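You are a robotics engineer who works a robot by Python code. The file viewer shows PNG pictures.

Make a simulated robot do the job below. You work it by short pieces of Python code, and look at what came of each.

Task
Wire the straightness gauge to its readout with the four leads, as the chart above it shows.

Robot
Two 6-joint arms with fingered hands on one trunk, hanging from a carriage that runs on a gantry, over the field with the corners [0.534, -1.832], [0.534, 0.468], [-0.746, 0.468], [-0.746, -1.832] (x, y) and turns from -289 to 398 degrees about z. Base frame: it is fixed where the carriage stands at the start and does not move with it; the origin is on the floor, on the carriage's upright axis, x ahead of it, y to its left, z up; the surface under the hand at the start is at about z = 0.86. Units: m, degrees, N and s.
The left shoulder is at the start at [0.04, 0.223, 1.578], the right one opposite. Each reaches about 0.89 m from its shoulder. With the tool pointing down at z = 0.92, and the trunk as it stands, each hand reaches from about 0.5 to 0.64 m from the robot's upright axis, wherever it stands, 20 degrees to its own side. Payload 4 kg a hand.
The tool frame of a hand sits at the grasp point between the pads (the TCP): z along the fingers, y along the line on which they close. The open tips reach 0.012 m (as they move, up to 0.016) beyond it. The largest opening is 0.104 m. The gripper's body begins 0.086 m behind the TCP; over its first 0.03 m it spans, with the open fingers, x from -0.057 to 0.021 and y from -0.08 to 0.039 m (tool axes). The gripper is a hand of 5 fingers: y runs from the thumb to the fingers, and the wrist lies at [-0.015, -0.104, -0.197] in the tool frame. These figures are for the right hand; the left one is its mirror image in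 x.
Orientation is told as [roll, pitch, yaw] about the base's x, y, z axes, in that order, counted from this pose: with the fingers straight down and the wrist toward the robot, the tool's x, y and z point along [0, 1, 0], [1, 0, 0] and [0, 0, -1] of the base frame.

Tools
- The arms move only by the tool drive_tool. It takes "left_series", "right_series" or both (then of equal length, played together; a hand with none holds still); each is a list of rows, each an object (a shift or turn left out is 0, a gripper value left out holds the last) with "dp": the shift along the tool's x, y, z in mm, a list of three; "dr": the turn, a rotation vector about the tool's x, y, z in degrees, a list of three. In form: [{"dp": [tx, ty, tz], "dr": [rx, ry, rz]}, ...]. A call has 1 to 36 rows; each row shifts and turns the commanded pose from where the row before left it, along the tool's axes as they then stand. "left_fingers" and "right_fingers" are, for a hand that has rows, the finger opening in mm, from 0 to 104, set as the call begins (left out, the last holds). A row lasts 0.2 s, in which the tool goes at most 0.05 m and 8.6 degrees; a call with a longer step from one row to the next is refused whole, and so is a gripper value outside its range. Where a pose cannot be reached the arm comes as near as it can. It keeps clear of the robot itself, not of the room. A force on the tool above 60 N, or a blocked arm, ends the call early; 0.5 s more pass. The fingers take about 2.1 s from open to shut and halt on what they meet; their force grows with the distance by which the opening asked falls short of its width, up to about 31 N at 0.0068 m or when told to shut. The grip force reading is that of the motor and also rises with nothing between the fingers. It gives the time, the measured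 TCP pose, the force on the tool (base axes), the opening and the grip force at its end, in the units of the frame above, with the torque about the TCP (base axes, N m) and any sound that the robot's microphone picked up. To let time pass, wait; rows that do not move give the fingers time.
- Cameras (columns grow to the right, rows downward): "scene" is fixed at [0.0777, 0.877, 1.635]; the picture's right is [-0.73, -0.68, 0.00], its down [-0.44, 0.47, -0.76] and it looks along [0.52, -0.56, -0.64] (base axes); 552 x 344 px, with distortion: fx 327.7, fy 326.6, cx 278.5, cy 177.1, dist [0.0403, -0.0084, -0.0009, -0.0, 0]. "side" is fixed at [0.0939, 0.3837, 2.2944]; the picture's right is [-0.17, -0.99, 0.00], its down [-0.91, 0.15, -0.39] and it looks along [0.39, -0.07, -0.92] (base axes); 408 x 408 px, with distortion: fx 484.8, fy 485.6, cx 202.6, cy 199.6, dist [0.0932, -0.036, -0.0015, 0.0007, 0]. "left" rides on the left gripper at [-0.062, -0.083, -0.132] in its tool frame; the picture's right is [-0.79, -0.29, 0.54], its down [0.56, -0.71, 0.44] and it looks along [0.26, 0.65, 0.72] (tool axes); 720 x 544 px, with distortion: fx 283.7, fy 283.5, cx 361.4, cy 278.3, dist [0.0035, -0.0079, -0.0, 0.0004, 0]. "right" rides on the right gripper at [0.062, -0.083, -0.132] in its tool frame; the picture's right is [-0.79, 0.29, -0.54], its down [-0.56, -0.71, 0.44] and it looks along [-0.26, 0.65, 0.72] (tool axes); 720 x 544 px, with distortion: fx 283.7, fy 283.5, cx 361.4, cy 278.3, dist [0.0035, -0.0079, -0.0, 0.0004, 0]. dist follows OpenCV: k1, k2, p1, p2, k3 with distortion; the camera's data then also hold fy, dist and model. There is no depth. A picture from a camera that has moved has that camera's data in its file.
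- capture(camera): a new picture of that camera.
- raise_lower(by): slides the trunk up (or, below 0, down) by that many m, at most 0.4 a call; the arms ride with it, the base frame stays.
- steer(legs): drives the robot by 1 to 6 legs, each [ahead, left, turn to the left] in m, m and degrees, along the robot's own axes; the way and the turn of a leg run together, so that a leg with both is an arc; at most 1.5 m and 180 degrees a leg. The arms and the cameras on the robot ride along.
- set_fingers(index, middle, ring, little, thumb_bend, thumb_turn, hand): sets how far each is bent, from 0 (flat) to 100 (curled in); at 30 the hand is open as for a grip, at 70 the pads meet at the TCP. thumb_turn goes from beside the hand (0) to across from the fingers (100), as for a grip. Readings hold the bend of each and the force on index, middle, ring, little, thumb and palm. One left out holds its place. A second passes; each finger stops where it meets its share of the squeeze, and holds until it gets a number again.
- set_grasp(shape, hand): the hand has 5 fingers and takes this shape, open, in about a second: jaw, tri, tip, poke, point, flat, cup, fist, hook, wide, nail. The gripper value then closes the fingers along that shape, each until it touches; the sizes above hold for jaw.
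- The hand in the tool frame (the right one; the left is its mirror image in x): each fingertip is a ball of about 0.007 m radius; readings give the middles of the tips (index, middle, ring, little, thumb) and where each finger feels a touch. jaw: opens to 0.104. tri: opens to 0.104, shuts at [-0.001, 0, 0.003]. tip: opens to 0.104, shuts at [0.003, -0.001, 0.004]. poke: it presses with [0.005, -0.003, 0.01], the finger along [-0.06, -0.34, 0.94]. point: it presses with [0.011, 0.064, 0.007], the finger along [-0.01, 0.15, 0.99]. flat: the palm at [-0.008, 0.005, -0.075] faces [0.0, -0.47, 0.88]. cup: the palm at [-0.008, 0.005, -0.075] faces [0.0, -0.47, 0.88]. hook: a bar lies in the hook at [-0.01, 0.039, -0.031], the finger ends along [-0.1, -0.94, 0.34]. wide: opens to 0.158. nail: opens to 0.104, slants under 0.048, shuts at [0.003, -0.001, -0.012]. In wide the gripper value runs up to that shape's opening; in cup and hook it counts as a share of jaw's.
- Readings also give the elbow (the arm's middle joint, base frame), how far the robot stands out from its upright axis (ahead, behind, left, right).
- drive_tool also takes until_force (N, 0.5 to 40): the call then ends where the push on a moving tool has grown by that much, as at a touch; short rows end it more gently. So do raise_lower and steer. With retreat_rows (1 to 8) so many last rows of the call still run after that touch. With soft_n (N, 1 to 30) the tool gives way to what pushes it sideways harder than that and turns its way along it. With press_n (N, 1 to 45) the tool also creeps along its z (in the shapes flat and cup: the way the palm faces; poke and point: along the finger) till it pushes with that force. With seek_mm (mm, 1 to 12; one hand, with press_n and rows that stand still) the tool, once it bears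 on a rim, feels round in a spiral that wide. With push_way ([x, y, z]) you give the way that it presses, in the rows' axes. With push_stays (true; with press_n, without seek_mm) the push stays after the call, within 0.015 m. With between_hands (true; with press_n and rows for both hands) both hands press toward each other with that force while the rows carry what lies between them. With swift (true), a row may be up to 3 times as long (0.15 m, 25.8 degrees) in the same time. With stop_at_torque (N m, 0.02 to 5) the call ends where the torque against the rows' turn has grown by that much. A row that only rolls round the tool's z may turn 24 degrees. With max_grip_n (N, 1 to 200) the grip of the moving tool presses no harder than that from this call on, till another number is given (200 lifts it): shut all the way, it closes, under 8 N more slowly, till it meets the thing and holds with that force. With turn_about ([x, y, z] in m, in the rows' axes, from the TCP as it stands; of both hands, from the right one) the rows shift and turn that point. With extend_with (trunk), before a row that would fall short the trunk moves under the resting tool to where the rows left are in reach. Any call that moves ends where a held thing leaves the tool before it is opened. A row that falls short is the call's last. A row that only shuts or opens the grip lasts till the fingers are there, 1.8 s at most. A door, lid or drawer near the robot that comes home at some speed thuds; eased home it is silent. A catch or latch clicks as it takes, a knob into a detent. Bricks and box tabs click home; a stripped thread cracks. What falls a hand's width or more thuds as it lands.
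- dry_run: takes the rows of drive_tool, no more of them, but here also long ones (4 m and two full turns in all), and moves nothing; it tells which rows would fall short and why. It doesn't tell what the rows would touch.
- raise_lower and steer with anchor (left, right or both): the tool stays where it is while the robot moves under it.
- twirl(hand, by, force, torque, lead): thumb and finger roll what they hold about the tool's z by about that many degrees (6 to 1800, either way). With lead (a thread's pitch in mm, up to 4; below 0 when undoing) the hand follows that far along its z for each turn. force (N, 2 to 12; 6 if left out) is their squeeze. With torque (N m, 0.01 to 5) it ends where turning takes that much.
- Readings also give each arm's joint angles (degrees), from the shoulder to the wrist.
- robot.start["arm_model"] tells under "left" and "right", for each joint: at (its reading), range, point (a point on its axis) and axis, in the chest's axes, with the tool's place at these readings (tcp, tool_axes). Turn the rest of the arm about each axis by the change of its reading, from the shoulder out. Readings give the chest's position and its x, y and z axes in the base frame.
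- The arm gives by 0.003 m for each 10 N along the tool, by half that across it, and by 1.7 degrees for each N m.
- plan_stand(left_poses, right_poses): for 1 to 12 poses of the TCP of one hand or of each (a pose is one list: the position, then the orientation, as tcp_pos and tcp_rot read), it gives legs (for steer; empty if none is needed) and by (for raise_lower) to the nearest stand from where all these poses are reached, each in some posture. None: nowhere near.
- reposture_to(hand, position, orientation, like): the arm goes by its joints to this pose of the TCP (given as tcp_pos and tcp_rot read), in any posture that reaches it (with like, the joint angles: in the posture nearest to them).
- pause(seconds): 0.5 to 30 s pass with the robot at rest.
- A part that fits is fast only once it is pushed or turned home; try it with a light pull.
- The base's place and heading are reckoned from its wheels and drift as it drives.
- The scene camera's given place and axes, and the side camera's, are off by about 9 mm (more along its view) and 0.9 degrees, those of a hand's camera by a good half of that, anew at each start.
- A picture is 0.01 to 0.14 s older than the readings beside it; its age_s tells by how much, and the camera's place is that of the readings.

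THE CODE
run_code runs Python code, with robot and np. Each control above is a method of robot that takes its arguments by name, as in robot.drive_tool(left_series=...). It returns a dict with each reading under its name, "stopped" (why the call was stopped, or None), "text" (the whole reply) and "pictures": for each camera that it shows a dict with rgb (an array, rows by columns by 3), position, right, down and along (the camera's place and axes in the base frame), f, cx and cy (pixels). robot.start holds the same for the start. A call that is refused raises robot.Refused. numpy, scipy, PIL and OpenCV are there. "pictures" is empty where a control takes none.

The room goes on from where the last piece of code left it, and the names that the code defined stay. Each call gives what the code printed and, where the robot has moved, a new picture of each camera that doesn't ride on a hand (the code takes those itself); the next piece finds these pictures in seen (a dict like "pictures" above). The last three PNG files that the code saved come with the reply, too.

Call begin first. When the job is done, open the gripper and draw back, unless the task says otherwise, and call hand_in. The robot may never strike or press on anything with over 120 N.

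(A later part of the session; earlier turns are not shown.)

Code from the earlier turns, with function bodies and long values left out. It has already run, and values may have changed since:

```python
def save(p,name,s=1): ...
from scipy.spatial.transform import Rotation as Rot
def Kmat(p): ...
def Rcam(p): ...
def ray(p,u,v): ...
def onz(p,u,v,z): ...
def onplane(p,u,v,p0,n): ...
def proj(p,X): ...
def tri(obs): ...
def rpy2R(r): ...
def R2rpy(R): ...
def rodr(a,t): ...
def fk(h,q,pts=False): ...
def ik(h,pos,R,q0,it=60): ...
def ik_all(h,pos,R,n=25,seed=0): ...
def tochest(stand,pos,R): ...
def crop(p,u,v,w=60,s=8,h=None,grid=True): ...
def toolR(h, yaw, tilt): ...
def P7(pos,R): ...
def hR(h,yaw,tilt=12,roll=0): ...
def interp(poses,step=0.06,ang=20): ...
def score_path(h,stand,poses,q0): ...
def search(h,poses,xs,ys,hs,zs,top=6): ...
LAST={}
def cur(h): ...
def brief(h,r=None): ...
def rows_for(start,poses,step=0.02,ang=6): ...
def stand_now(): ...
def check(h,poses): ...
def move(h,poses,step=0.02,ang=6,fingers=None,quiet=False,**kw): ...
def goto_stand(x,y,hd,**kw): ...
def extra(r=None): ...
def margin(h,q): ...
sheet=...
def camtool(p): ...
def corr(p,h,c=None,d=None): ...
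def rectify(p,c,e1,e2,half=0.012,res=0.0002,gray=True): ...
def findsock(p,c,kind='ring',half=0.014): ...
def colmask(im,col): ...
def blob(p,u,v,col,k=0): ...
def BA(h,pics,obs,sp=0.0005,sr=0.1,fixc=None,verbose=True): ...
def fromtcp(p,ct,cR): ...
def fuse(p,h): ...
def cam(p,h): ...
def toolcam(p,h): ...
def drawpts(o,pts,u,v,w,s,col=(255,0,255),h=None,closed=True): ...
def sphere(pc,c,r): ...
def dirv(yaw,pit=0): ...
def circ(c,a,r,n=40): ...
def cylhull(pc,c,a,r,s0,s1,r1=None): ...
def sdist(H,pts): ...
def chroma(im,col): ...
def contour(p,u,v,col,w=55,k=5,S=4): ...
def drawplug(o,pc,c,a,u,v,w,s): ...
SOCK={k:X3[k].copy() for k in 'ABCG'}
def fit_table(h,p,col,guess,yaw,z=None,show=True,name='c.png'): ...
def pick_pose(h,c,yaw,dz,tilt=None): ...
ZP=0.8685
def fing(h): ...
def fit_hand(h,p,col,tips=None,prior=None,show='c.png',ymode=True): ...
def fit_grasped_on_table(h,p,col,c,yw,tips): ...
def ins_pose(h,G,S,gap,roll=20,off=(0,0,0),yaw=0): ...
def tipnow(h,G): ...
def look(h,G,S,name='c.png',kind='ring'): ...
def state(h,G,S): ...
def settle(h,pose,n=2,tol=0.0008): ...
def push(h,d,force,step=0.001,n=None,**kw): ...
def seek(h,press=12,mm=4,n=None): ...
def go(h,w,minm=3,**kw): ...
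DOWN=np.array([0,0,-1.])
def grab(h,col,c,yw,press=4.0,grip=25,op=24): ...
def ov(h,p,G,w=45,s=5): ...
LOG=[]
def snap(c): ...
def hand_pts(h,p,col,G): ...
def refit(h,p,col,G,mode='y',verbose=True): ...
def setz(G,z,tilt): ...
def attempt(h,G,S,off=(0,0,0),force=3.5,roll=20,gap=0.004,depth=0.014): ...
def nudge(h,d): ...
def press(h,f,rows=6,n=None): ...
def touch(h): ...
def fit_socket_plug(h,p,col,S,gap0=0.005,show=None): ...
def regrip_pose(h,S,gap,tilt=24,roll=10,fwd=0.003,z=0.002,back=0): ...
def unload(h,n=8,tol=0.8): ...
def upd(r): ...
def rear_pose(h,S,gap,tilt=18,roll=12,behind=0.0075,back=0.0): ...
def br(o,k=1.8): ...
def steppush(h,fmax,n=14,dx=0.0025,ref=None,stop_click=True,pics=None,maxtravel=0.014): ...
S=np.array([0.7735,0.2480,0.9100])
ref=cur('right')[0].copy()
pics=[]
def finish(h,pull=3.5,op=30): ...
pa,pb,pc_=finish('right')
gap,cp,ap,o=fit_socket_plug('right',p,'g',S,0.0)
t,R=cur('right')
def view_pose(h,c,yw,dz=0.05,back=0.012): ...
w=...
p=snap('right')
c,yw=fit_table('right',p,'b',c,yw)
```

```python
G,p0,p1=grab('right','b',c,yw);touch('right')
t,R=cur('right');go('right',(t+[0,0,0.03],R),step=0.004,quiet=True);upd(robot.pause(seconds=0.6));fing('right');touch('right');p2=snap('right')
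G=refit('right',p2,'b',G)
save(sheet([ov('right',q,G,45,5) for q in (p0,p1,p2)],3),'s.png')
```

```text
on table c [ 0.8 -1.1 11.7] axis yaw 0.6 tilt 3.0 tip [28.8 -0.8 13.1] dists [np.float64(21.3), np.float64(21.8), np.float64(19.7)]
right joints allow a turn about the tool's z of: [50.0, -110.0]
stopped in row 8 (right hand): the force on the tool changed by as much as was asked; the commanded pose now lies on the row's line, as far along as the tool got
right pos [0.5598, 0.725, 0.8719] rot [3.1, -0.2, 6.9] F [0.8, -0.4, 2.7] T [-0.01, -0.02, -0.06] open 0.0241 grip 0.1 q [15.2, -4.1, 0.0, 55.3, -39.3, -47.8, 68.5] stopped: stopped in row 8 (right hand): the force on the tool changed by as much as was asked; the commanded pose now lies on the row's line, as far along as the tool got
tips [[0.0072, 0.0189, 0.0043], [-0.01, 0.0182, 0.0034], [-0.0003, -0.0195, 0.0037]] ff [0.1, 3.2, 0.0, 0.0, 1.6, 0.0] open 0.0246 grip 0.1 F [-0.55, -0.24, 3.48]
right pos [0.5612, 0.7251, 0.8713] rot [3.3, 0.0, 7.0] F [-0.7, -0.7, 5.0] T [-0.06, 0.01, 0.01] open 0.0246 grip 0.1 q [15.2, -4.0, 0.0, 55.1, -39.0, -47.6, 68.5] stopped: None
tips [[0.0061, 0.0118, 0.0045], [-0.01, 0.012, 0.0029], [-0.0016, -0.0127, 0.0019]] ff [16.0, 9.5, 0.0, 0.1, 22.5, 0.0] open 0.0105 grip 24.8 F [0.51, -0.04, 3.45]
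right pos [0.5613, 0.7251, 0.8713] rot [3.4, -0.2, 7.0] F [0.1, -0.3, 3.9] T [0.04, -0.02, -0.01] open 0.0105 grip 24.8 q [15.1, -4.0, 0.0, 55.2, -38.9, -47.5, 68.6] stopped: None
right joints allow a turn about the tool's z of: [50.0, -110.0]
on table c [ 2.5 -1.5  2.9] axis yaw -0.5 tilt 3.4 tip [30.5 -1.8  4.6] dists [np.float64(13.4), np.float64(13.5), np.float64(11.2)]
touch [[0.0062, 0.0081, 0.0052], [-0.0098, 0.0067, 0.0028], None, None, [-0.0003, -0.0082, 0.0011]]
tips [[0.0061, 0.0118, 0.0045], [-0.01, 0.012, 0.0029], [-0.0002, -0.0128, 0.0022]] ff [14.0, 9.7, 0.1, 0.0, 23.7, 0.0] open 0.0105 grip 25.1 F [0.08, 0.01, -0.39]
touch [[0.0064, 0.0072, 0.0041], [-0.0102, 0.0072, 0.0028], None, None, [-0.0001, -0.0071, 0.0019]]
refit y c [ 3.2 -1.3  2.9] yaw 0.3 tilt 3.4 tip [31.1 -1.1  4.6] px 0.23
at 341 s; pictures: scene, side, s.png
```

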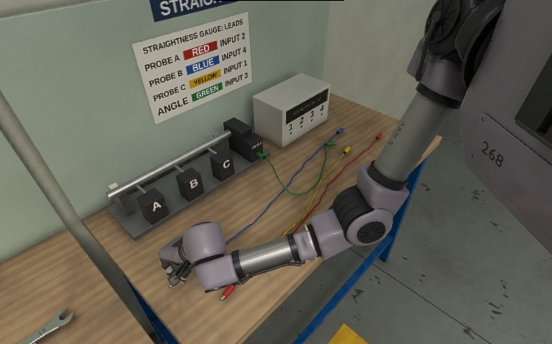

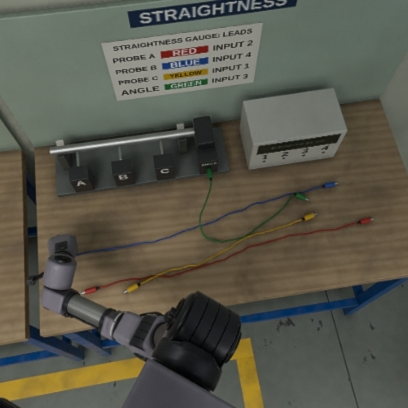

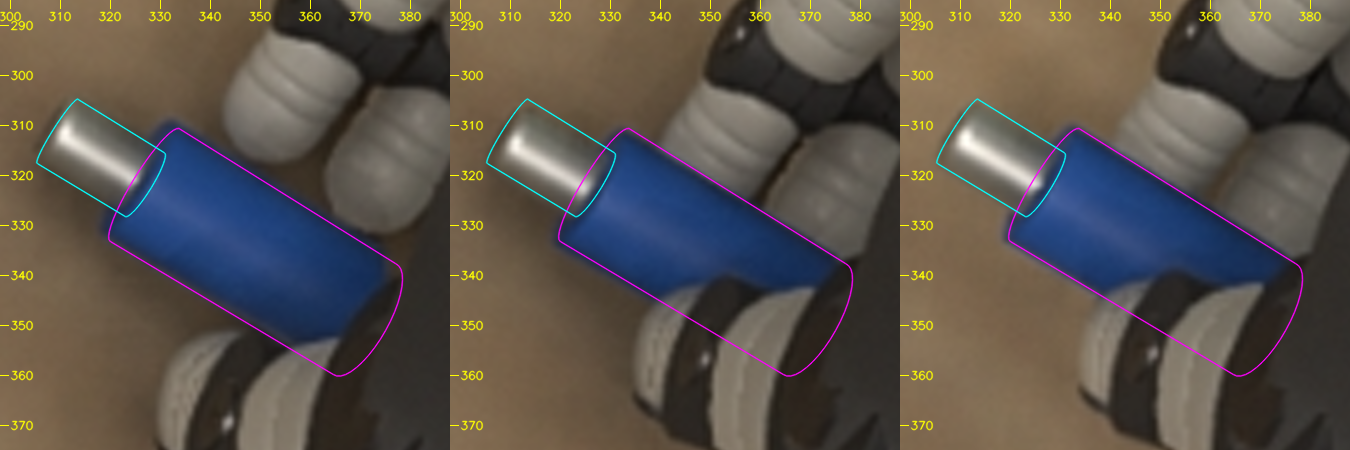

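```python
def survey(h,G,S,col,kind='ring',views=None):
    sg=1 if h=='right' else -1;V=[]
    for kw in views or [dict(gap=0.075,roll=0,off=(0,0.015*sg,0.0),yaw=15*sg),dict(gap=0.06,roll=20)]:
        ps=ins_pose(h,G,S,**kw)
        if check(h,[ps])[0]<3: print('skip',kw);continue
        go(h,ps,step=0.012,ang=4,quiet=True);upd(robot.pause(seconds=0.6));p=snap(h);uv,mx,X=findsock(cam(p,h),S,kind,0.014);print(kw,X,round(mx,2));V.append((p,uv,X))
    fing(h);touch(h)
    return V
S=np.array([0.7736,0.5180,0.9097]);t,R=cur('right')
w=[(t+[0.005,-0.015,0.04],R),(np.array([0.62,0.62,0.95]),hR('right',55,3,0)),ins_pose('right',G,S,0.085,roll=0,off=(0,0.02,0.015),yaw=18)]
print(check('right',w+[ins_pose('right',G,S,0.06),ins_pose('right',G,S,-0.02)]))
go('right',w,step=0.012,ang=4,quiet=True)
V=survey('right',G,S,'b');p=V[-1][0]
G2=refit('right',p,'b',G);G3=refit('right',p,'b',G,'z')
save(np.hstack([crop(q,*uv,45,5) for q,uv,X in V]+[ov('right',p,G,45,5)]),'c.png')
```

```text
(-1, array([ 28.,  23.,   0.,  44.,   5., -83., 131.]))
right pos [0.671, 0.5057, 0.9152] rot [3.8, 0.0, -74.4] F [0.6, 0.3, 0.4] T [0.02, 0.04, -0.02] open 0.0105 grip 25.0 q [21.7, 14.1, 0.0, 51.1, -19.9, -90.6, 124.4] stopped: None
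   err mm [-0.2  1.5  2.7] deg 0.48
{'gap': 0.075, 'roll': 0, 'off': (0, 0.015, 0.0), 'yaw': 15} [0.7736 0.5182 0.9121] 0.81
{'gap': 0.06, 'roll': 20} [0.7736 0.517  0.9067] 0.69
tips [[0.0061, 0.0118, 0.0045], [-0.01, 0.012, 0.0029], [0.0002, -0.0126, 0.0014]] ff [14.3, 9.2, 0.0, 0.0, 23.4, 0.0] open 0.0104 grip 24.6 F [-0.42, -0.28, -0.19]
touch [[0.007, 0.0077, 0.0037], [-0.0107, 0.0065, 0.0026], None, None, [-0.0003, -0.0086, 0.0028]]
refit y c [ 2.9 -1.4  2.9] yaw 1.3 tilt 3.4 tip [30.8 -0.7  4.6] px 0.26
refit z c [ 2.7 -1.3  3.1] yaw 0.3 tilt 1.3 tip [30.7 -1.1  3.8] px 0.26
at 351 s; pictures: scene, side, c.png
```

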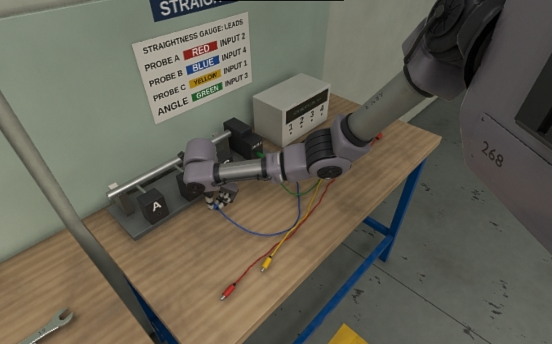

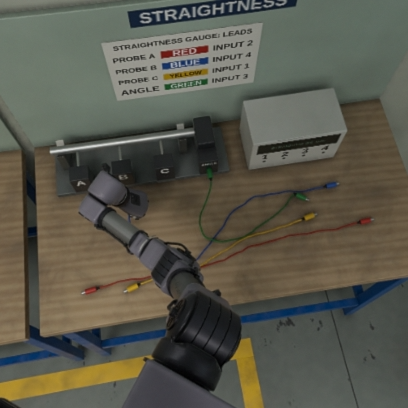

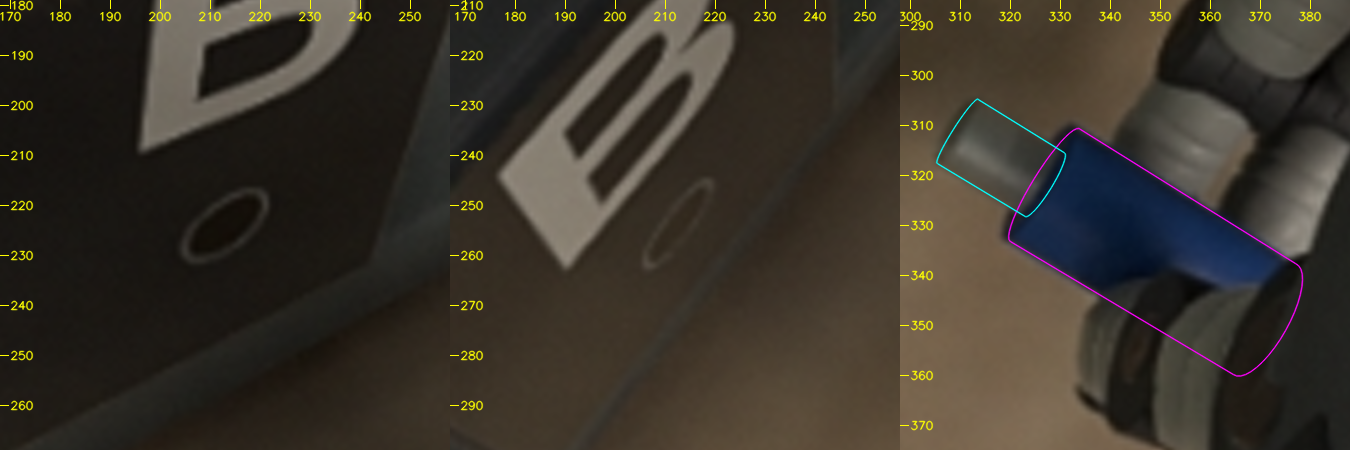

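```python
st=stand_now()
for dz in [0,-0.03,-0.06,-0.09]:
  for roll in [15,25,35]:
    s2=(st[0],st[1],st[2],st[3]+dz)
    m,qs=score_path('right',s2,interp([ins_pose('right',G,S,0.05,roll=roll),ins_pose('right',G,S,-0.03,roll=roll)],0.03,10),LAST['right_joint angles']);print(dz,roll,round(m,1),qs[-1].round() if qs else None)
```

```text
0 15 -1 [ 31.  21.   0.  39.  -1. -84. 132.]
0 25 -1 [ 32.  25.   0.  37.  10. -77. 127.]
0 35 13.2 [ 39.  29.   0.  23.  20. -66. 118.]
-0.03 15 -1 [ 36.  23.   0.  36.  -1. -85. 129.]
-0.03 25 21.0 [ 38.  27.   0.  31.   9. -77. 124.]
-0.03 35 29.2 [ 31.  31.   0.  42.  23. -76. 123.]
-0.06 15 12.9 [ 42.  24.   0.  29.  -2. -84. 126.]
-0.06 25 17.1 [ 34.  28.   0.  44.  12. -86. 126.]
-0.06 35 24.7 [ 27.  33.   0.  52.  26. -83. 126.]
-0.09 15 7.5 [ 39.  26.   0.  40.   0. -93. 126.]
-0.09 25 12.2 [ 32.  30.   0.  52.  14. -92. 127.]
-0.09 35 20.8 [ 25.  35.   0.  59.  28. -88. 128.]
at 351 s; pictures: none, as the robot has not moved
```

```python
r=upd(robot.raise_lower(by=-0.035,anchor='right'));brief('right');print(stand_now())
G=(0.5*(G2[0]+G3[0]),(G2[1]+G3[1])/np.linalg.norm(G2[1]+G3[1]))
S=np.array([0.7736,0.5180,0.9097]);SOCK['B']=S
go('right',ins_pose('right',G,S,0.05,roll=28),step=0.008,ang=3,quiet=True);upd(robot.pause(seconds=0.5))
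p=snap('right');print(findsock(cam(p,'right'),S,'ring',0.014)[1:])
r=attempt('right',G,S,roll=28,force=3.0)
p=snap('right');save(br(ov('right',p,G,55,6)),'c.png')
```

```text
right pos [0.6815, 0.5149, 0.9101] rot [3.3, 20.1, -90.1] F [-0.1, 0.7, 0.3] T [0.0, 0.02, 0.04] open 0.0099 grip 25.6 q [17.8, 23.1, 0.0, 66.7, 8.0, -96.2, 135.6] stopped: None
(0.0009, 0.4672, 53.4, 1.4553)
(0.4995724558830261, array([0.7736, 0.5184, 0.9059]))
tip-socket mm [-4.3  1.  -0.5] ang [-0.  -0.2] F [0.11, -0.34, -0.05] [-0.1, 1.3, -0.3] T [0.0, -0.01, -0.01] ff [12.8, 9.0, 0.0, 0.0, 21.5, 0.0]
right joints allow a turn about the tool's z of: [20.0, -110.0]
stopped in row 7 (right hand): the force on the tool changed by as much as was asked; the commanded pose now lies on the row's line, as far along as the tool got
tip-socket mm [-0.1  1.5 -0.6] ang [-0.  -0.2] F [-0.99, -0.02, -0.25] [0.0, 0.4, 0.5] T [0.02, -0.03, -0.02] ff [12.7, 9.2, 0.1, 0.0, 22.3, 0.0]
at 360 s; pictures: scene, side, c.png
```

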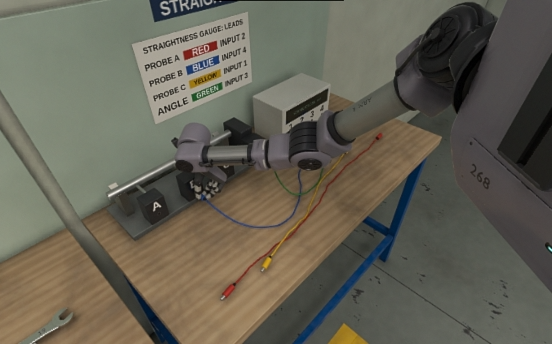

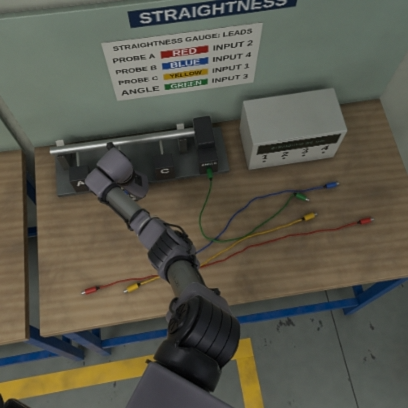

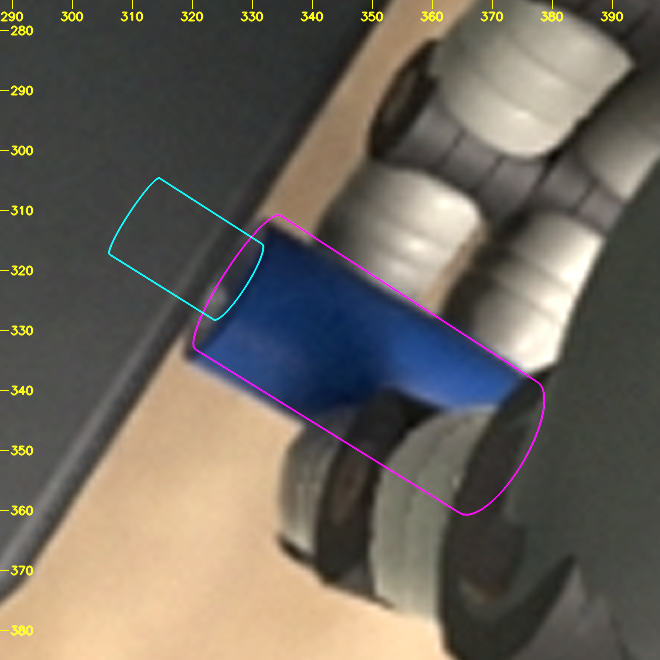

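```python
def reattempt(h,G,S,col,roll,off=(0,0,0),force=3.0,fit=True):
    if fit:
        go(h,ins_pose(h,G,S,0.014,roll=roll,off=off),step=0.004,quiet=True);upd(robot.pause(seconds=0.5))
        p=snap(h);G=refit(h,p,col,G);fing(h);touch(h)
    r=attempt(h,G,S,off=off,roll=roll,force=force)
    return G
G=reattempt('right',G,S,'b',28)
p=snap('right');save(br(np.hstack([ov('right',LOG[-2],G,55,5),ov('right',p,G,55,5)])),'c.png')
```

```text
refit y c [ 2.3 -2.   3. ] yaw -0.6 tilt 2.4 tip [30.3 -2.2  4.2] px 0.35
tips [[0.0061, 0.0118, 0.0045], [-0.0097, 0.0111, 0.0029], [-0.0014, -0.0139, 0.0013]] ff [13.0, 9.2, 0.0, 0.0, 22.2, 0.1] open 0.0099 grip 25.5 F [0.0, -0.29, -0.28]
touch [[0.0057, 0.0071, 0.0044], [-0.0106, 0.0069, 0.0038], None, None, [0.0007, -0.0088, 0.003]]
tip-socket mm [-5.2  0.4  0.2] ang [-0.1  0.3] F [-0.17, -0.15, -0.4] [0.8, 0.1, 0.5] T [-0.01, 0.04, -0.01] ff [13.0, 9.2, 0.0, 0.0, 22.1, 0.0]
right joints allow a turn about the tool's z of: [20.0, -110.0]
stopped in row 8 (right hand): the force on the tool changed by as much as was asked; the commanded pose now lies on the row's line, as far along as the tool got
tip-socket mm [0.3 1.2 1.4] ang [-0.2  0.2] F [-1.15, -0.45, 0.17] [-1.1, -0.5, 0.1] T [-0.01, -0.01, -0.02] ff [13.3, 9.2, 0.0, 0.0, 22.2, 0.0]
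at 367 s; pictures: scene, side, c.png
```

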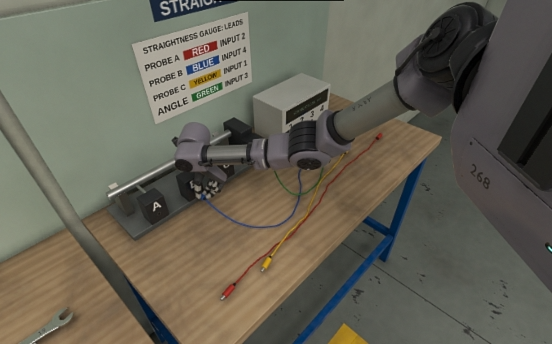

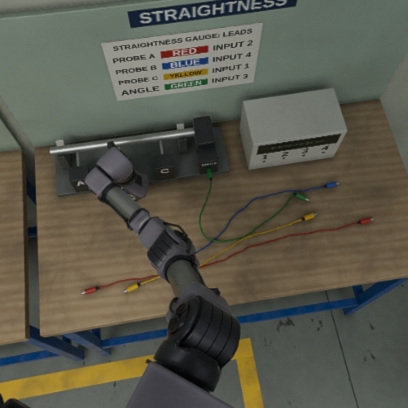

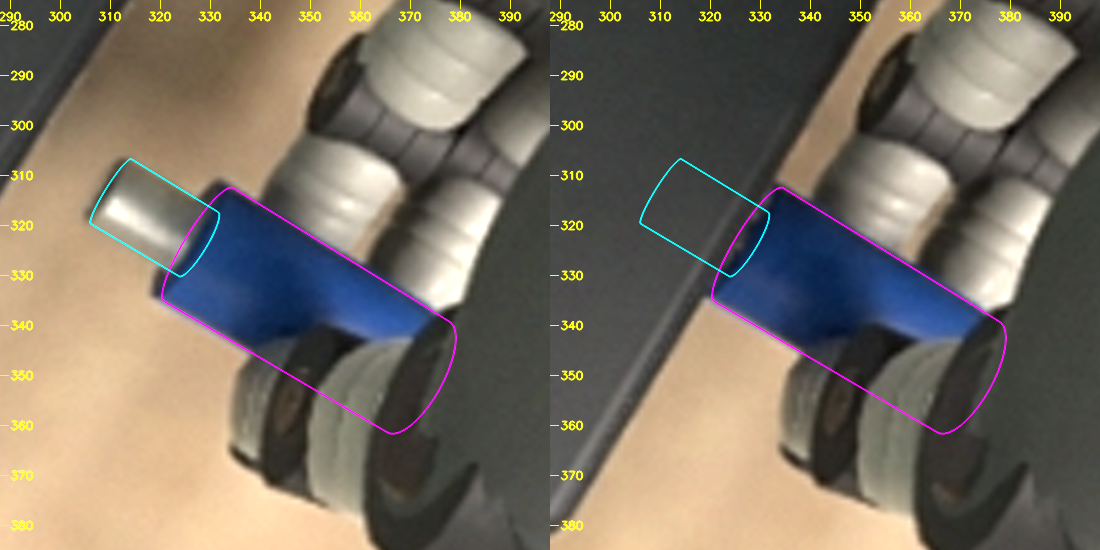

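```python
def slide(h,G,S,targets,f=2.5,stepmm=0.7,maxn=30,depth_in=3.0):
    # targets: lateral (y,z) offsets in mm of the pin from S, visited in turn under a light push
    n=0
    for tg in targets:
        for k in range(6):
            tp,_=tipnow(h,G);e=np.array(tg)-(tp-S)[1:]*1000
            if np.linalg.norm(e)<0.6 and k>0: break
            d=e/max(np.linalg.norm(e),1e-6)*min(stepmm,np.linalg.norm(e))
            t,R=cur(h);r=upd(robot.drive_tool(**{h+'_series':[{'dp':(R.T@np.r_[0,d]).tolist()},{},{},{}]},press_n=f,push_way=(R.T@np.array([1.,0,0])).tolist()))
            tp,_=tipnow(h,G);o=(tp-S)*1000;F=np.array(LAST[h+'_mean force']);n+=1
            print(tg,o.round(1),F.round(1),LAST[h+'_opening'],r['stopped'] or '')
            if o[0]>depth_in: return 'in'
            if r['stopped'] or np.linalg.norm(F[1:])>2.2: return 'side'
            if n>=maxn: return 'max'
    return 'end'
print(slide('right',G,S,[(0,0),(-0.7,-1.2)]))
p=snap('right');save(br(ov('right',p,G,55,6)),'c.png')
```

```text
(0, 0) [ 1.4 -0.2 -0.4] [-2.1  0.3  1.4] 0.0098 
(-0.7, -1.2) [ 1.1 -0.4 -0.2] [-2.8  0.2  2.2] 0.0096 
side
at 369 s; pictures: scene, side, c.png
```

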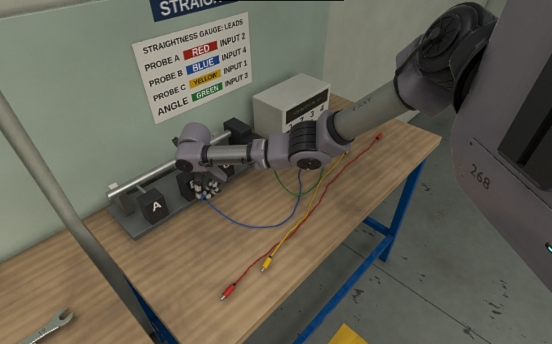

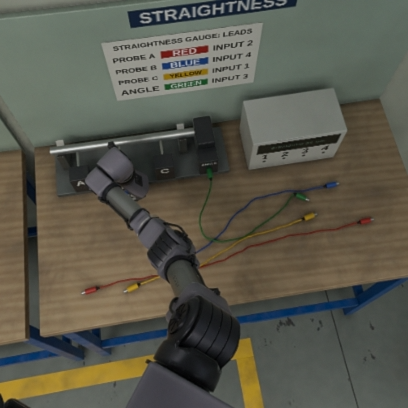

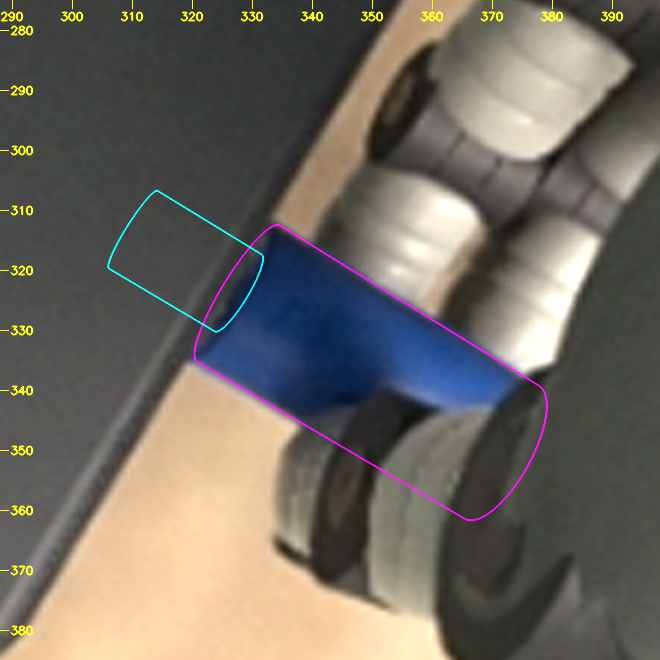

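```python
def probe(h,G,S,offs,roll,force=2.8,depth_in=2.8,retract=True):
    for o in offs:
        tp,_=tipnow(h,G)
        if retract and tp[0]-S[0]>-0.003:
            F=np.array(LAST[h+'_mean force']);nudge(h,[-0.0045+F[0]*0.0004,F[1]*0.0003,F[2]*0.0003])
        ps=ins_pose(h,G,S,0.004,roll=roll,off=(0,o[0]/1000,o[1]/1000))
        for k in range(2):
            t,R=cur(h);e=ps[0]-t
            if k and np.linalg.norm(e[1:])<0.0007: break
            rv=np.degrees(Rot.from_matrix(R.T@ps[1]).as_rotvec());rv=rv if np.linalg.norm(rv)>0.5 else rv*0
            upd(robot.drive_tool(**{h+'_series':[{'dp':(R.T@e*1000*(1 if k==0 else 0.7)).tolist(),'dr':rv.tolist()},{},{},{}]}))
        o0=(tipnow(h,G)[0]-S)*1000
        t,R=cur(h);row={'dp':(R.T@np.array([0.8,0,0])).tolist()}
        r=upd(robot.drive_tool(**{h+'_series':[row]*16},until_force=force));upd(robot.pause(seconds=0.5))
        o1=(tipnow(h,G)[0]-S)*1000;F=np.array(LAST[h+'_mean force'])
        print(o,'start',o0.round(1),'end',o1.round(1),'F',F.round(1),'op',LAST[h+'_opening'])
        if o1[0]>depth_in: return True
    return False
ok=probe('right',G,S,[(-0.3,1.3),(-0.3,0),(-0.3,2.6),(-1.5,0.7)],28);print(ok)
p=snap('right');save(br(ov('right',p,G,70,5)),'c.png')
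```

```text
(-0.3, 1.3) start [-5.4 -0.8  0. ] end [ 3.2 -0.8  1.2] F [-0.8  0.1  1.1] op 0.0094
True
at 375 s; pictures: scene, side, c.png
```

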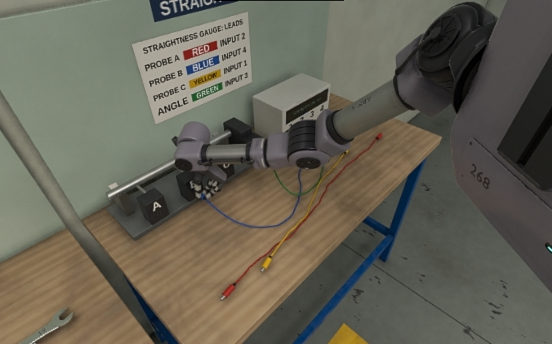

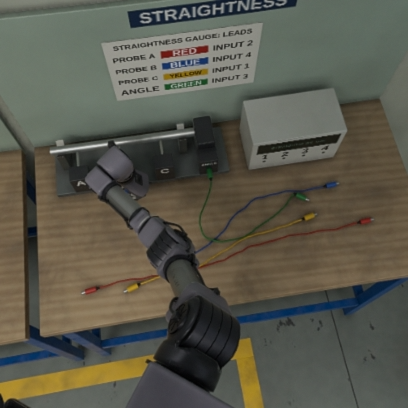

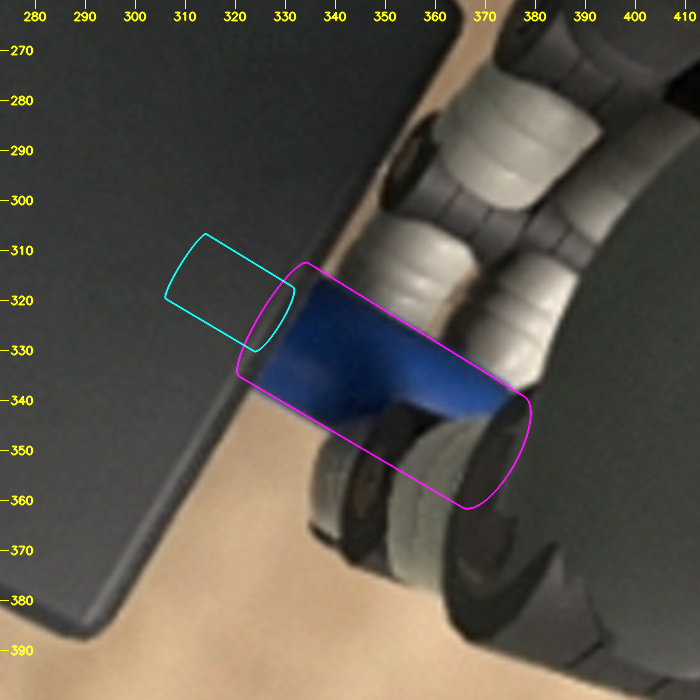

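```python
def stepin(h,G,S,fmax=13.5,n=30,dx=0.001,after=2,gain=0.00035):
    snapped=False;m=0
    for k in range(n):
        F=np.array(LAST[h+'_mean force']);lat=np.clip(F[1:]*gain,-0.0008,0.0008)
        r=nudge(h,[dx,lat[0],lat[1]]);F=np.array(LAST[h+'_mean force']);o=(tipnow(h,G)[0]-S)*1000
        print(k,o.round(1),F.round(1),LAST[h+'_wrist_torque'],LAST[h+'_opening'],[LAST[h+'_finger forces'][i] for i in (0,1,4,5)],r['stopped'] or '')
        if 'snap' in r['text'] or 'click' in r['text']: snapped=True
        if snapped:
            m+=1
            if m>after and F[0]<-9: break
        if F[0]<-fmax or r['stopped'] or o[0]>15.5 or LAST[h+'_opening']<0.005: break
    return snapped
ok=stepin('right',G,S);print(ok);touch('right')
p=snap('right');save(br(ov('right',p,G,70,5)),'c.png')
```

```text
0 [ 3.5 -1.   1.2] [-2.7  0.2  0.6] [0.04, -0.02, 0.03] 0.0093 [12.2, 10.0, 22.9, 0.0] 
1 [ 3.2 -0.7  0.4] [-4.7  0.2  0.9] [0.0, -0.02, 0.06] 0.0093 [12.6, 9.4, 22.6, 0.1] 
2 [ 4.7 -0.5  1.1] [-3.4  0.1  0.2] [0.02, -0.01, -0.01] 0.0093 [12.9, 9.2, 22.3, 0.0] 
3 [ 5.1 -0.7  0.7] [-4.8 -0.2  1.1] [0.01, -0.06, -0.01] 0.0093 [12.7, 9.2, 22.5, 0.1] 
4 [ 5.4 -0.3  0.7] [-6.5  0.5  1.5] [0.04, -0.06, 0.03] 0.0093 [13.0, 9.0, 23.0, 0.0] 
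5 [ 5.4 -0.2  1.1] [-5.7  0.2  0.7] [-0.02, 0.04, 0.05] 0.0093 [13.3, 9.0, 22.7, 0.0] 
6 [7.5 1.1 0.9] [-7.8  0.1  1.2] [0.01, -0.03, 0.0] 0.0093 [13.2, 9.1, 23.0, 0.1] 
7 [ 6.1 -0.7  1.9] [-7.6 -0.3  0.7] [-0.03, 0.01, 0.01] 0.0093 [13.4, 9.1, 22.6, 0.0] 
8 [7.4 0.2 0.3] [-9.9 -0.3  1.2] [-0.02, -0.03, 0.04] 0.009 [13.2, 9.3, 23.0, 0.1] 
9 [7.7 0.2 0.4] [-10.5  -0.2   1. ] [0.0, -0.03, 0.05] 0.009 [13.2, 9.4, 23.0, 0.0] 
10 [ 8.1 -0.2  1.2] [-11.2  -0.2   0.3] [-0.01, 0.02, 0.03] 0.009 [11.5, 10.5, 22.3, 0.0] 
>>>  heard: snap
11 [10.9 -0.3  0.7] [-9.6  0.2 -0.2] [-0.01, 0.01, 0.01] 0.009 [11.6, 10.3, 22.0, 0.1] 
12 [12.  -0.8  1. ] [-8.8  0.6  0.2] [0.0, 0.01, 0.03] 0.0091 [11.8, 9.7, 21.9, 0.1] 
13 [12.1 -0.8  1. ] [-8.8  0.9 -0.1] [0.01, 0.0, 0.03] 0.0091 [11.6, 9.6, 22.0, 0.0] 
14 [12.2 -0.7  0.9] [-10.1   0.2   0.3] [-0.01, -0.01, 0.04] 0.0091 [11.9, 9.8, 22.1, 0.0] 
True
touch [[0.0058, 0.0063, 0.004], [-0.01, 0.0071, 0.0029], None, None, [-0.0004, -0.009, 0.0023]]
at 390 s; pictures: scene, side, c.png
```

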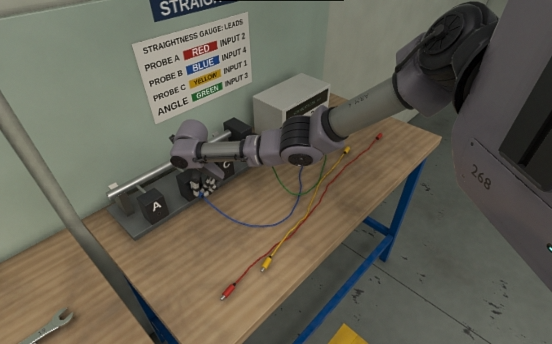

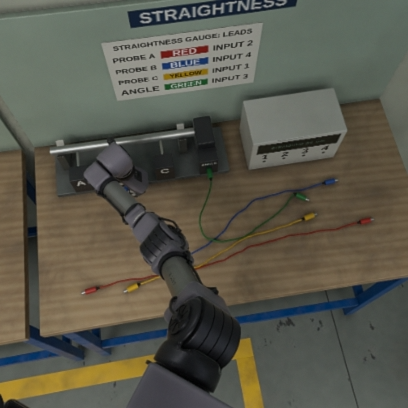

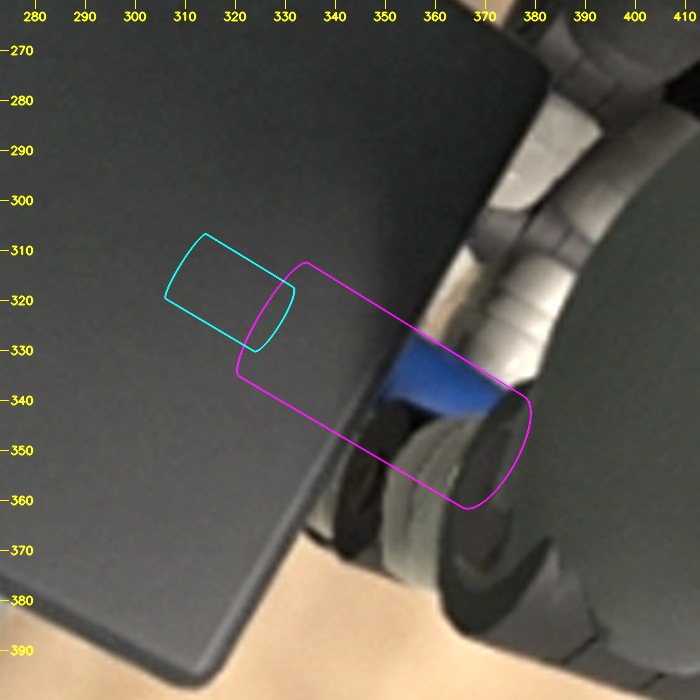

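```python
def release_and_look(h,S,col,tilt=24,roll=15):
    pa,pb,pc_=finish(h,pull=2.5,op=24)
    t,R=cur(h)
    go(h,[(t+[-0.006,0,0.003],R),(t-R[:,2]*0.03+[-0.012,0,0],R)],step=0.004,quiet=True,until_force=4)
    ps=regrip_pose(h,S,0.012,tilt=tilt,roll=roll,back=0.04)
    go(h,[ps],step=0.008,ang=3,quiet=True);upd(robot.pause(seconds=0.5))
    p=snap(h);gap,cp,ap,o=fit_socket_plug(h,p,col,S,0.0)
    u,v=proj(cam(p,h),S-[0.01,0,0])[0]
    save(br(np.hstack([crop(p,u,v,40,6),o]),1.5),'c.png');return p
p=release_and_look('right',S,'b')
```

```text
unloaded 3 [0.26, -0.32, -0.63] [0.02, 0.01, 0.01]
pull [-1.9  1.6  2.1] [ 0.7 -0.  -0.6]
pull [-1.8  1.3  2.2] [ 2.4  0.8 -0.9]
pull [-2.  1.  2.] [ 3.9  0.7 -0.5]
reseat [ 0.4 -1.   1.1] [-4.8 -0.3  0.6]
unloaded 3 [-0.29, -0.2, -0.32] [0.0, -0.01, 0.03]
tips [[0.0078, 0.0189, 0.0043], [-0.0102, 0.019, 0.0039], [-0.0005, -0.0202, 0.0032]] ff [0.1, 0.1, 0.0, 0.1, 0.0, 0.0] open 0.0229 grip 0.1 F [-0.02, -0.09, 0.01]
right pos [0.7265, 0.5101, 0.9502] rot [24.3, 15.1, -89.9] F [0.3, -1.0, 1.1] T [0.02, 0.03, 0.0] open 0.0221 grip 0.1 q [16.6, 20.6, 0.0, 69.7, -10.7, -91.0, 147.4] stopped: None
   err mm [1.  2.  3.4] deg 0.31
gap mm -2.0 yaw -2.5 pitch -12.9 dy 0.1
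at 411 s; pictures: scene, side, c.png
```

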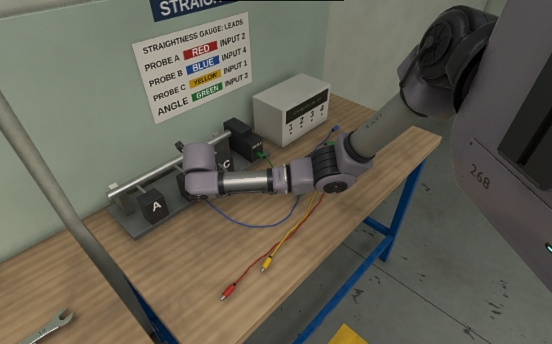

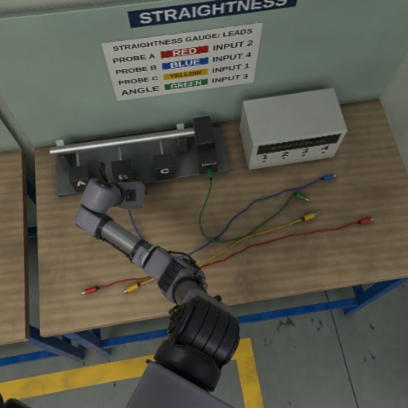

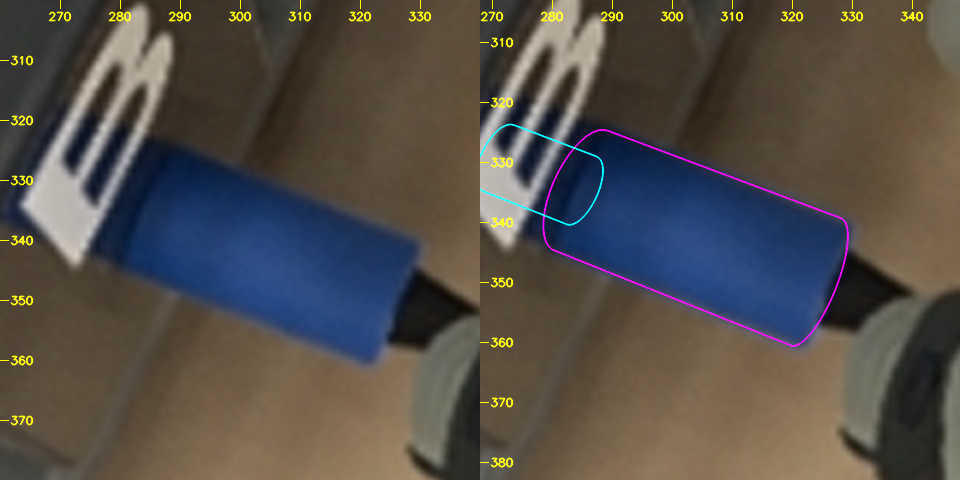

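```python
go('right',[(np.array([0.67,0.51,0.99]),hR('right',15,10,5))],step=0.012,ang=4,quiet=True)
c,yw=np.array([0.444,0.535,ZP]),110
SC=np.array([0.7738,0.3877,0.9100])
st=stand_now()
w=[(np.array([0.55,0.53,0.98]),hR('right',60,3,0)),view_pose('right',c,yw,0.09),view_pose('right',c,yw)]
for dz in [0,0.02,0.04,0.06]:
    s2=(st[0],st[1],st[2],st[3]+dz)
    m,qs=score_path('right',s2,interp([cur('right')]+w+[pick_pose('right',c,yw,0.002)],0.04,10),LAST['right_joint angles'])
    m2,qs2=score_path('right',s2,interp([ins_pose('right',G,SC,0.085,roll=0,yaw=18),ins_pose('right',G,SC,0.05,roll=25),ins_pose('right',G,SC,-0.03,roll=25)],0.03,10),LAST['right_joint angles'])
    print(dz,round(m,1),qs[-1].round(),round(m2,1),qs2[-1].round())
```

```text
0 7.5 [-26.   0.   0. 105. -23. -48.  46.] 18.5 [ 20.  40.   0.  49.  27. -81. 122.]
0.02 10.7 [-26.   0.   0. 100. -25. -44.  48.] 21.9 [ 23.  38.   0.  41.  24. -77. 119.]
0.04 14.1 [-25.   1.   0.  95. -27. -41.  50.] 18.9 [ 29.  36.   0.  29.  21. -70. 116.]
0.06 17.5 [-23.   1.   0.  90. -29. -37.  53.] -1 [ 20.  35.   0.  40.  23. -72. 121.]
at 413 s; pictures: scene, side
```

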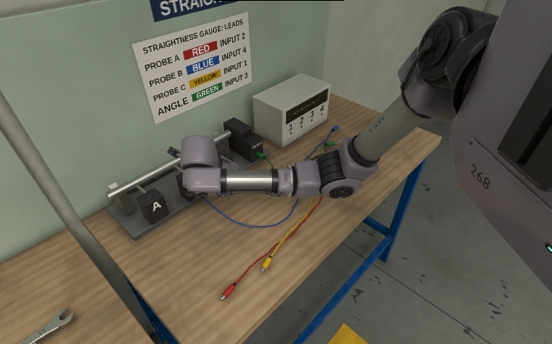

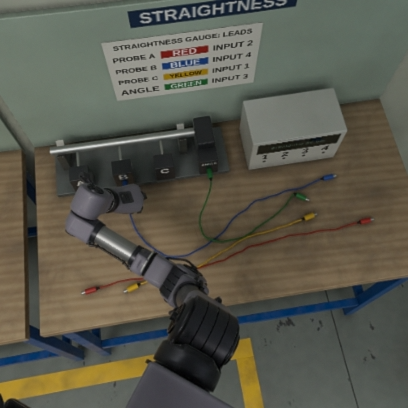

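```python
r=upd(robot.raise_lower(by=0.03));print(stand_now())
print(robot.dry_run(right_series=rows_for(cur('right'),w+[pick_pose('right',c,yw,0.002)],0.05,15))['text'][:200])
go('right',w,step=0.02,ang=5,fingers=28);upd(robot.pause(seconds=0.6))
p=snap('right');c,yw=fit_table('right',p,'y',c,yw);save(p,'r.png')
```

```text
(0.0009, 0.4672, 53.4, 1.4843)
every row is in reach
right fingertips at the last pose, as now bent (base frame): [[0.46, 0.545, 0.868], [0.466, 0.529, 0.867], [0.448, 0.502, 0.926], [0.451, 0.486, 0.931], [0.426, 0.525, 0.868]]
right pos [0.4448, 0.5202, 0.9188] rot [3.2, 0.0, 20.1] F [-1.0, 0.0, 0.9] T [0.04, 0.03, 0.0] open 0.0251 grip 0.0 q [-28.2, 1.5, 0.0, 109.9, -21.2, -50.5, 44.3] stopped: None
   err mm [-0.7  1.1  0.3] deg 0.22
plug y [0.4445 0.5347 0.8685] 106.8 res 0.21
at 420 s; pictures: scene, side, c.png, r.png
```

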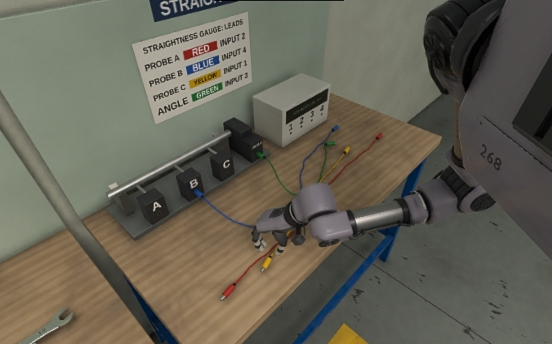

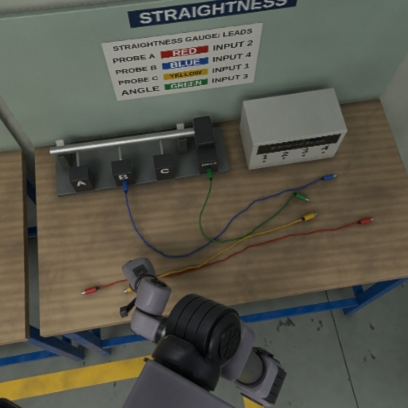

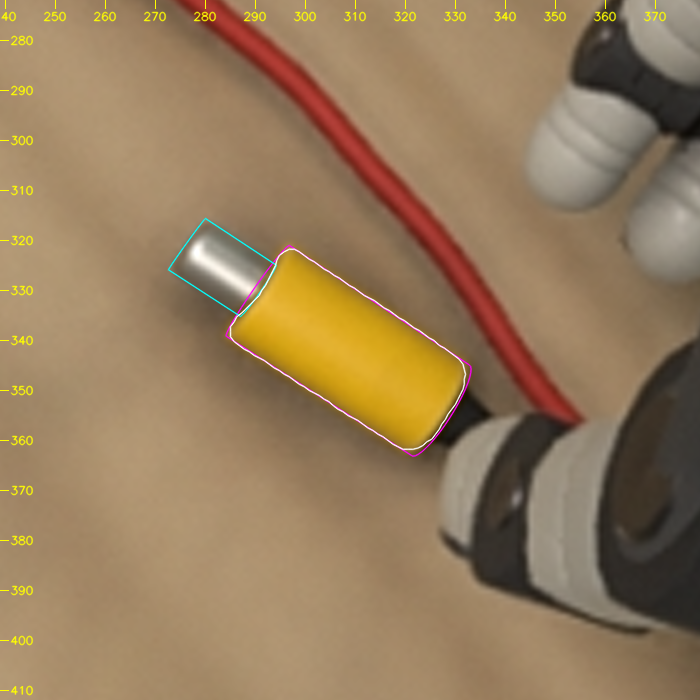

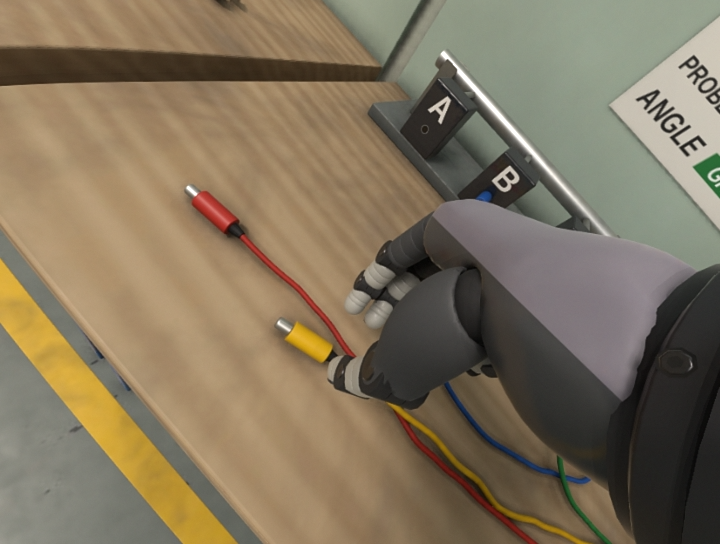

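```python
pc=cam(p,'right');a=dirv(yw);b=np.array([a[1],-a[0],0])
for uv in [(298,287),(312,303),(325,320),(337,340),(348,355)]:
    X=onz(pc,*uv,0.8635)-c;print(round(X@a*1000,1),round(X@b*1000,1))
```

```text
29.1 36.9
12.7 31.9
-3.4 25.7
-19.6 16.8
-33.0 11.2
at 420 s; pictures: none, as the robot has not moved
```

```python
R=hR('right',yw,0,0)
r=upd(robot.drive_tool(right_series=[{}]*3,right_fingers=46));fing('right')
fy=LAST['right_fingertips'][1][1]
def at(s,bb,z): 
    q=c+a*s+b*bb;return (np.array([q[0],q[1],z]),R)
go('right',[at(0.022,0.0175-fy,0.895)],step=0.008,quiet=True);upd(robot.pause(seconds=0.5))
go('right',[at(0.022,0.0175-fy,0.879)],step=0.004,quiet=True)
r=push('right',0.012,1.8,step=0.001,n=DOWN);brief('right');z0=cur('right')[0][2]+0.0008
p0=snap('right')
go('right',[at(0.020,0.030-fy,z0),at(-0.012,0.036-fy,z0)],step=0.003,until_force=4)
p1=snap('right')
t,_=cur('right');go('right',[(t-b*0.003+[0,0,0.02],R),view_pose('right',c,yw)],step=0.006,quiet=True);upd(robot.pause(seconds=0.5))
p=snap('right');c,yw=fit_table('right',p,'y',c,yw)
save(np.hstack([crop(q,340,330,80,3) for q in (p0,p1)]),'s.png')
```

```text
tips [[0.0082, 0.0296, 0.0041], [-0.0097, 0.0296, 0.0039], [-0.0003, -0.0312, 0.0029]] ff [0.0, 0.1, 0.0, 0.0, 0.1, 0.0] open 0.0439 grip 0.0 F [-0.03, 0.31, -0.11]
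right joints allow a turn about the tool's z of: [30.0, -180.0]
stopped in row 10 (right hand): the force on the tool changed by as much as was asked; the commanded pose now lies on the row's line, as far along as the tool got
right pos [0.4272, 0.5518, 0.8712] rot [0.1, 0.0, 16.7] F [0.7, -0.2, -0.3] T [-0.03, 0.01, 0.02] open 0.0449 grip 0.1 q [-22.3, -6.3, 0.0, 96.0, -35.3, -46.0, 51.2] stopped: stopped in row 10 (right hand): the force on the tool changed by as much as was asked; the commanded pose now lies on the row's line, as far along as the tool got
right pos [0.4536, 0.5247, 0.8751] rot [0.1, -0.1, 16.7] F [-0.3, -0.3, 0.8] T [0.0, 0.03, -0.04] open 0.0463 grip 0.0 q [-23.4, -0.1, 0.0, 97.4, -29.5, -46.6, 51.8] stopped: None
   err mm [-0.4 -0.3  3.1] deg 0.16
plug y [0.4444 0.5336 0.8685] 106.6 res 0.25
at 433 s; pictures: scene, side, c.png, s.png
```

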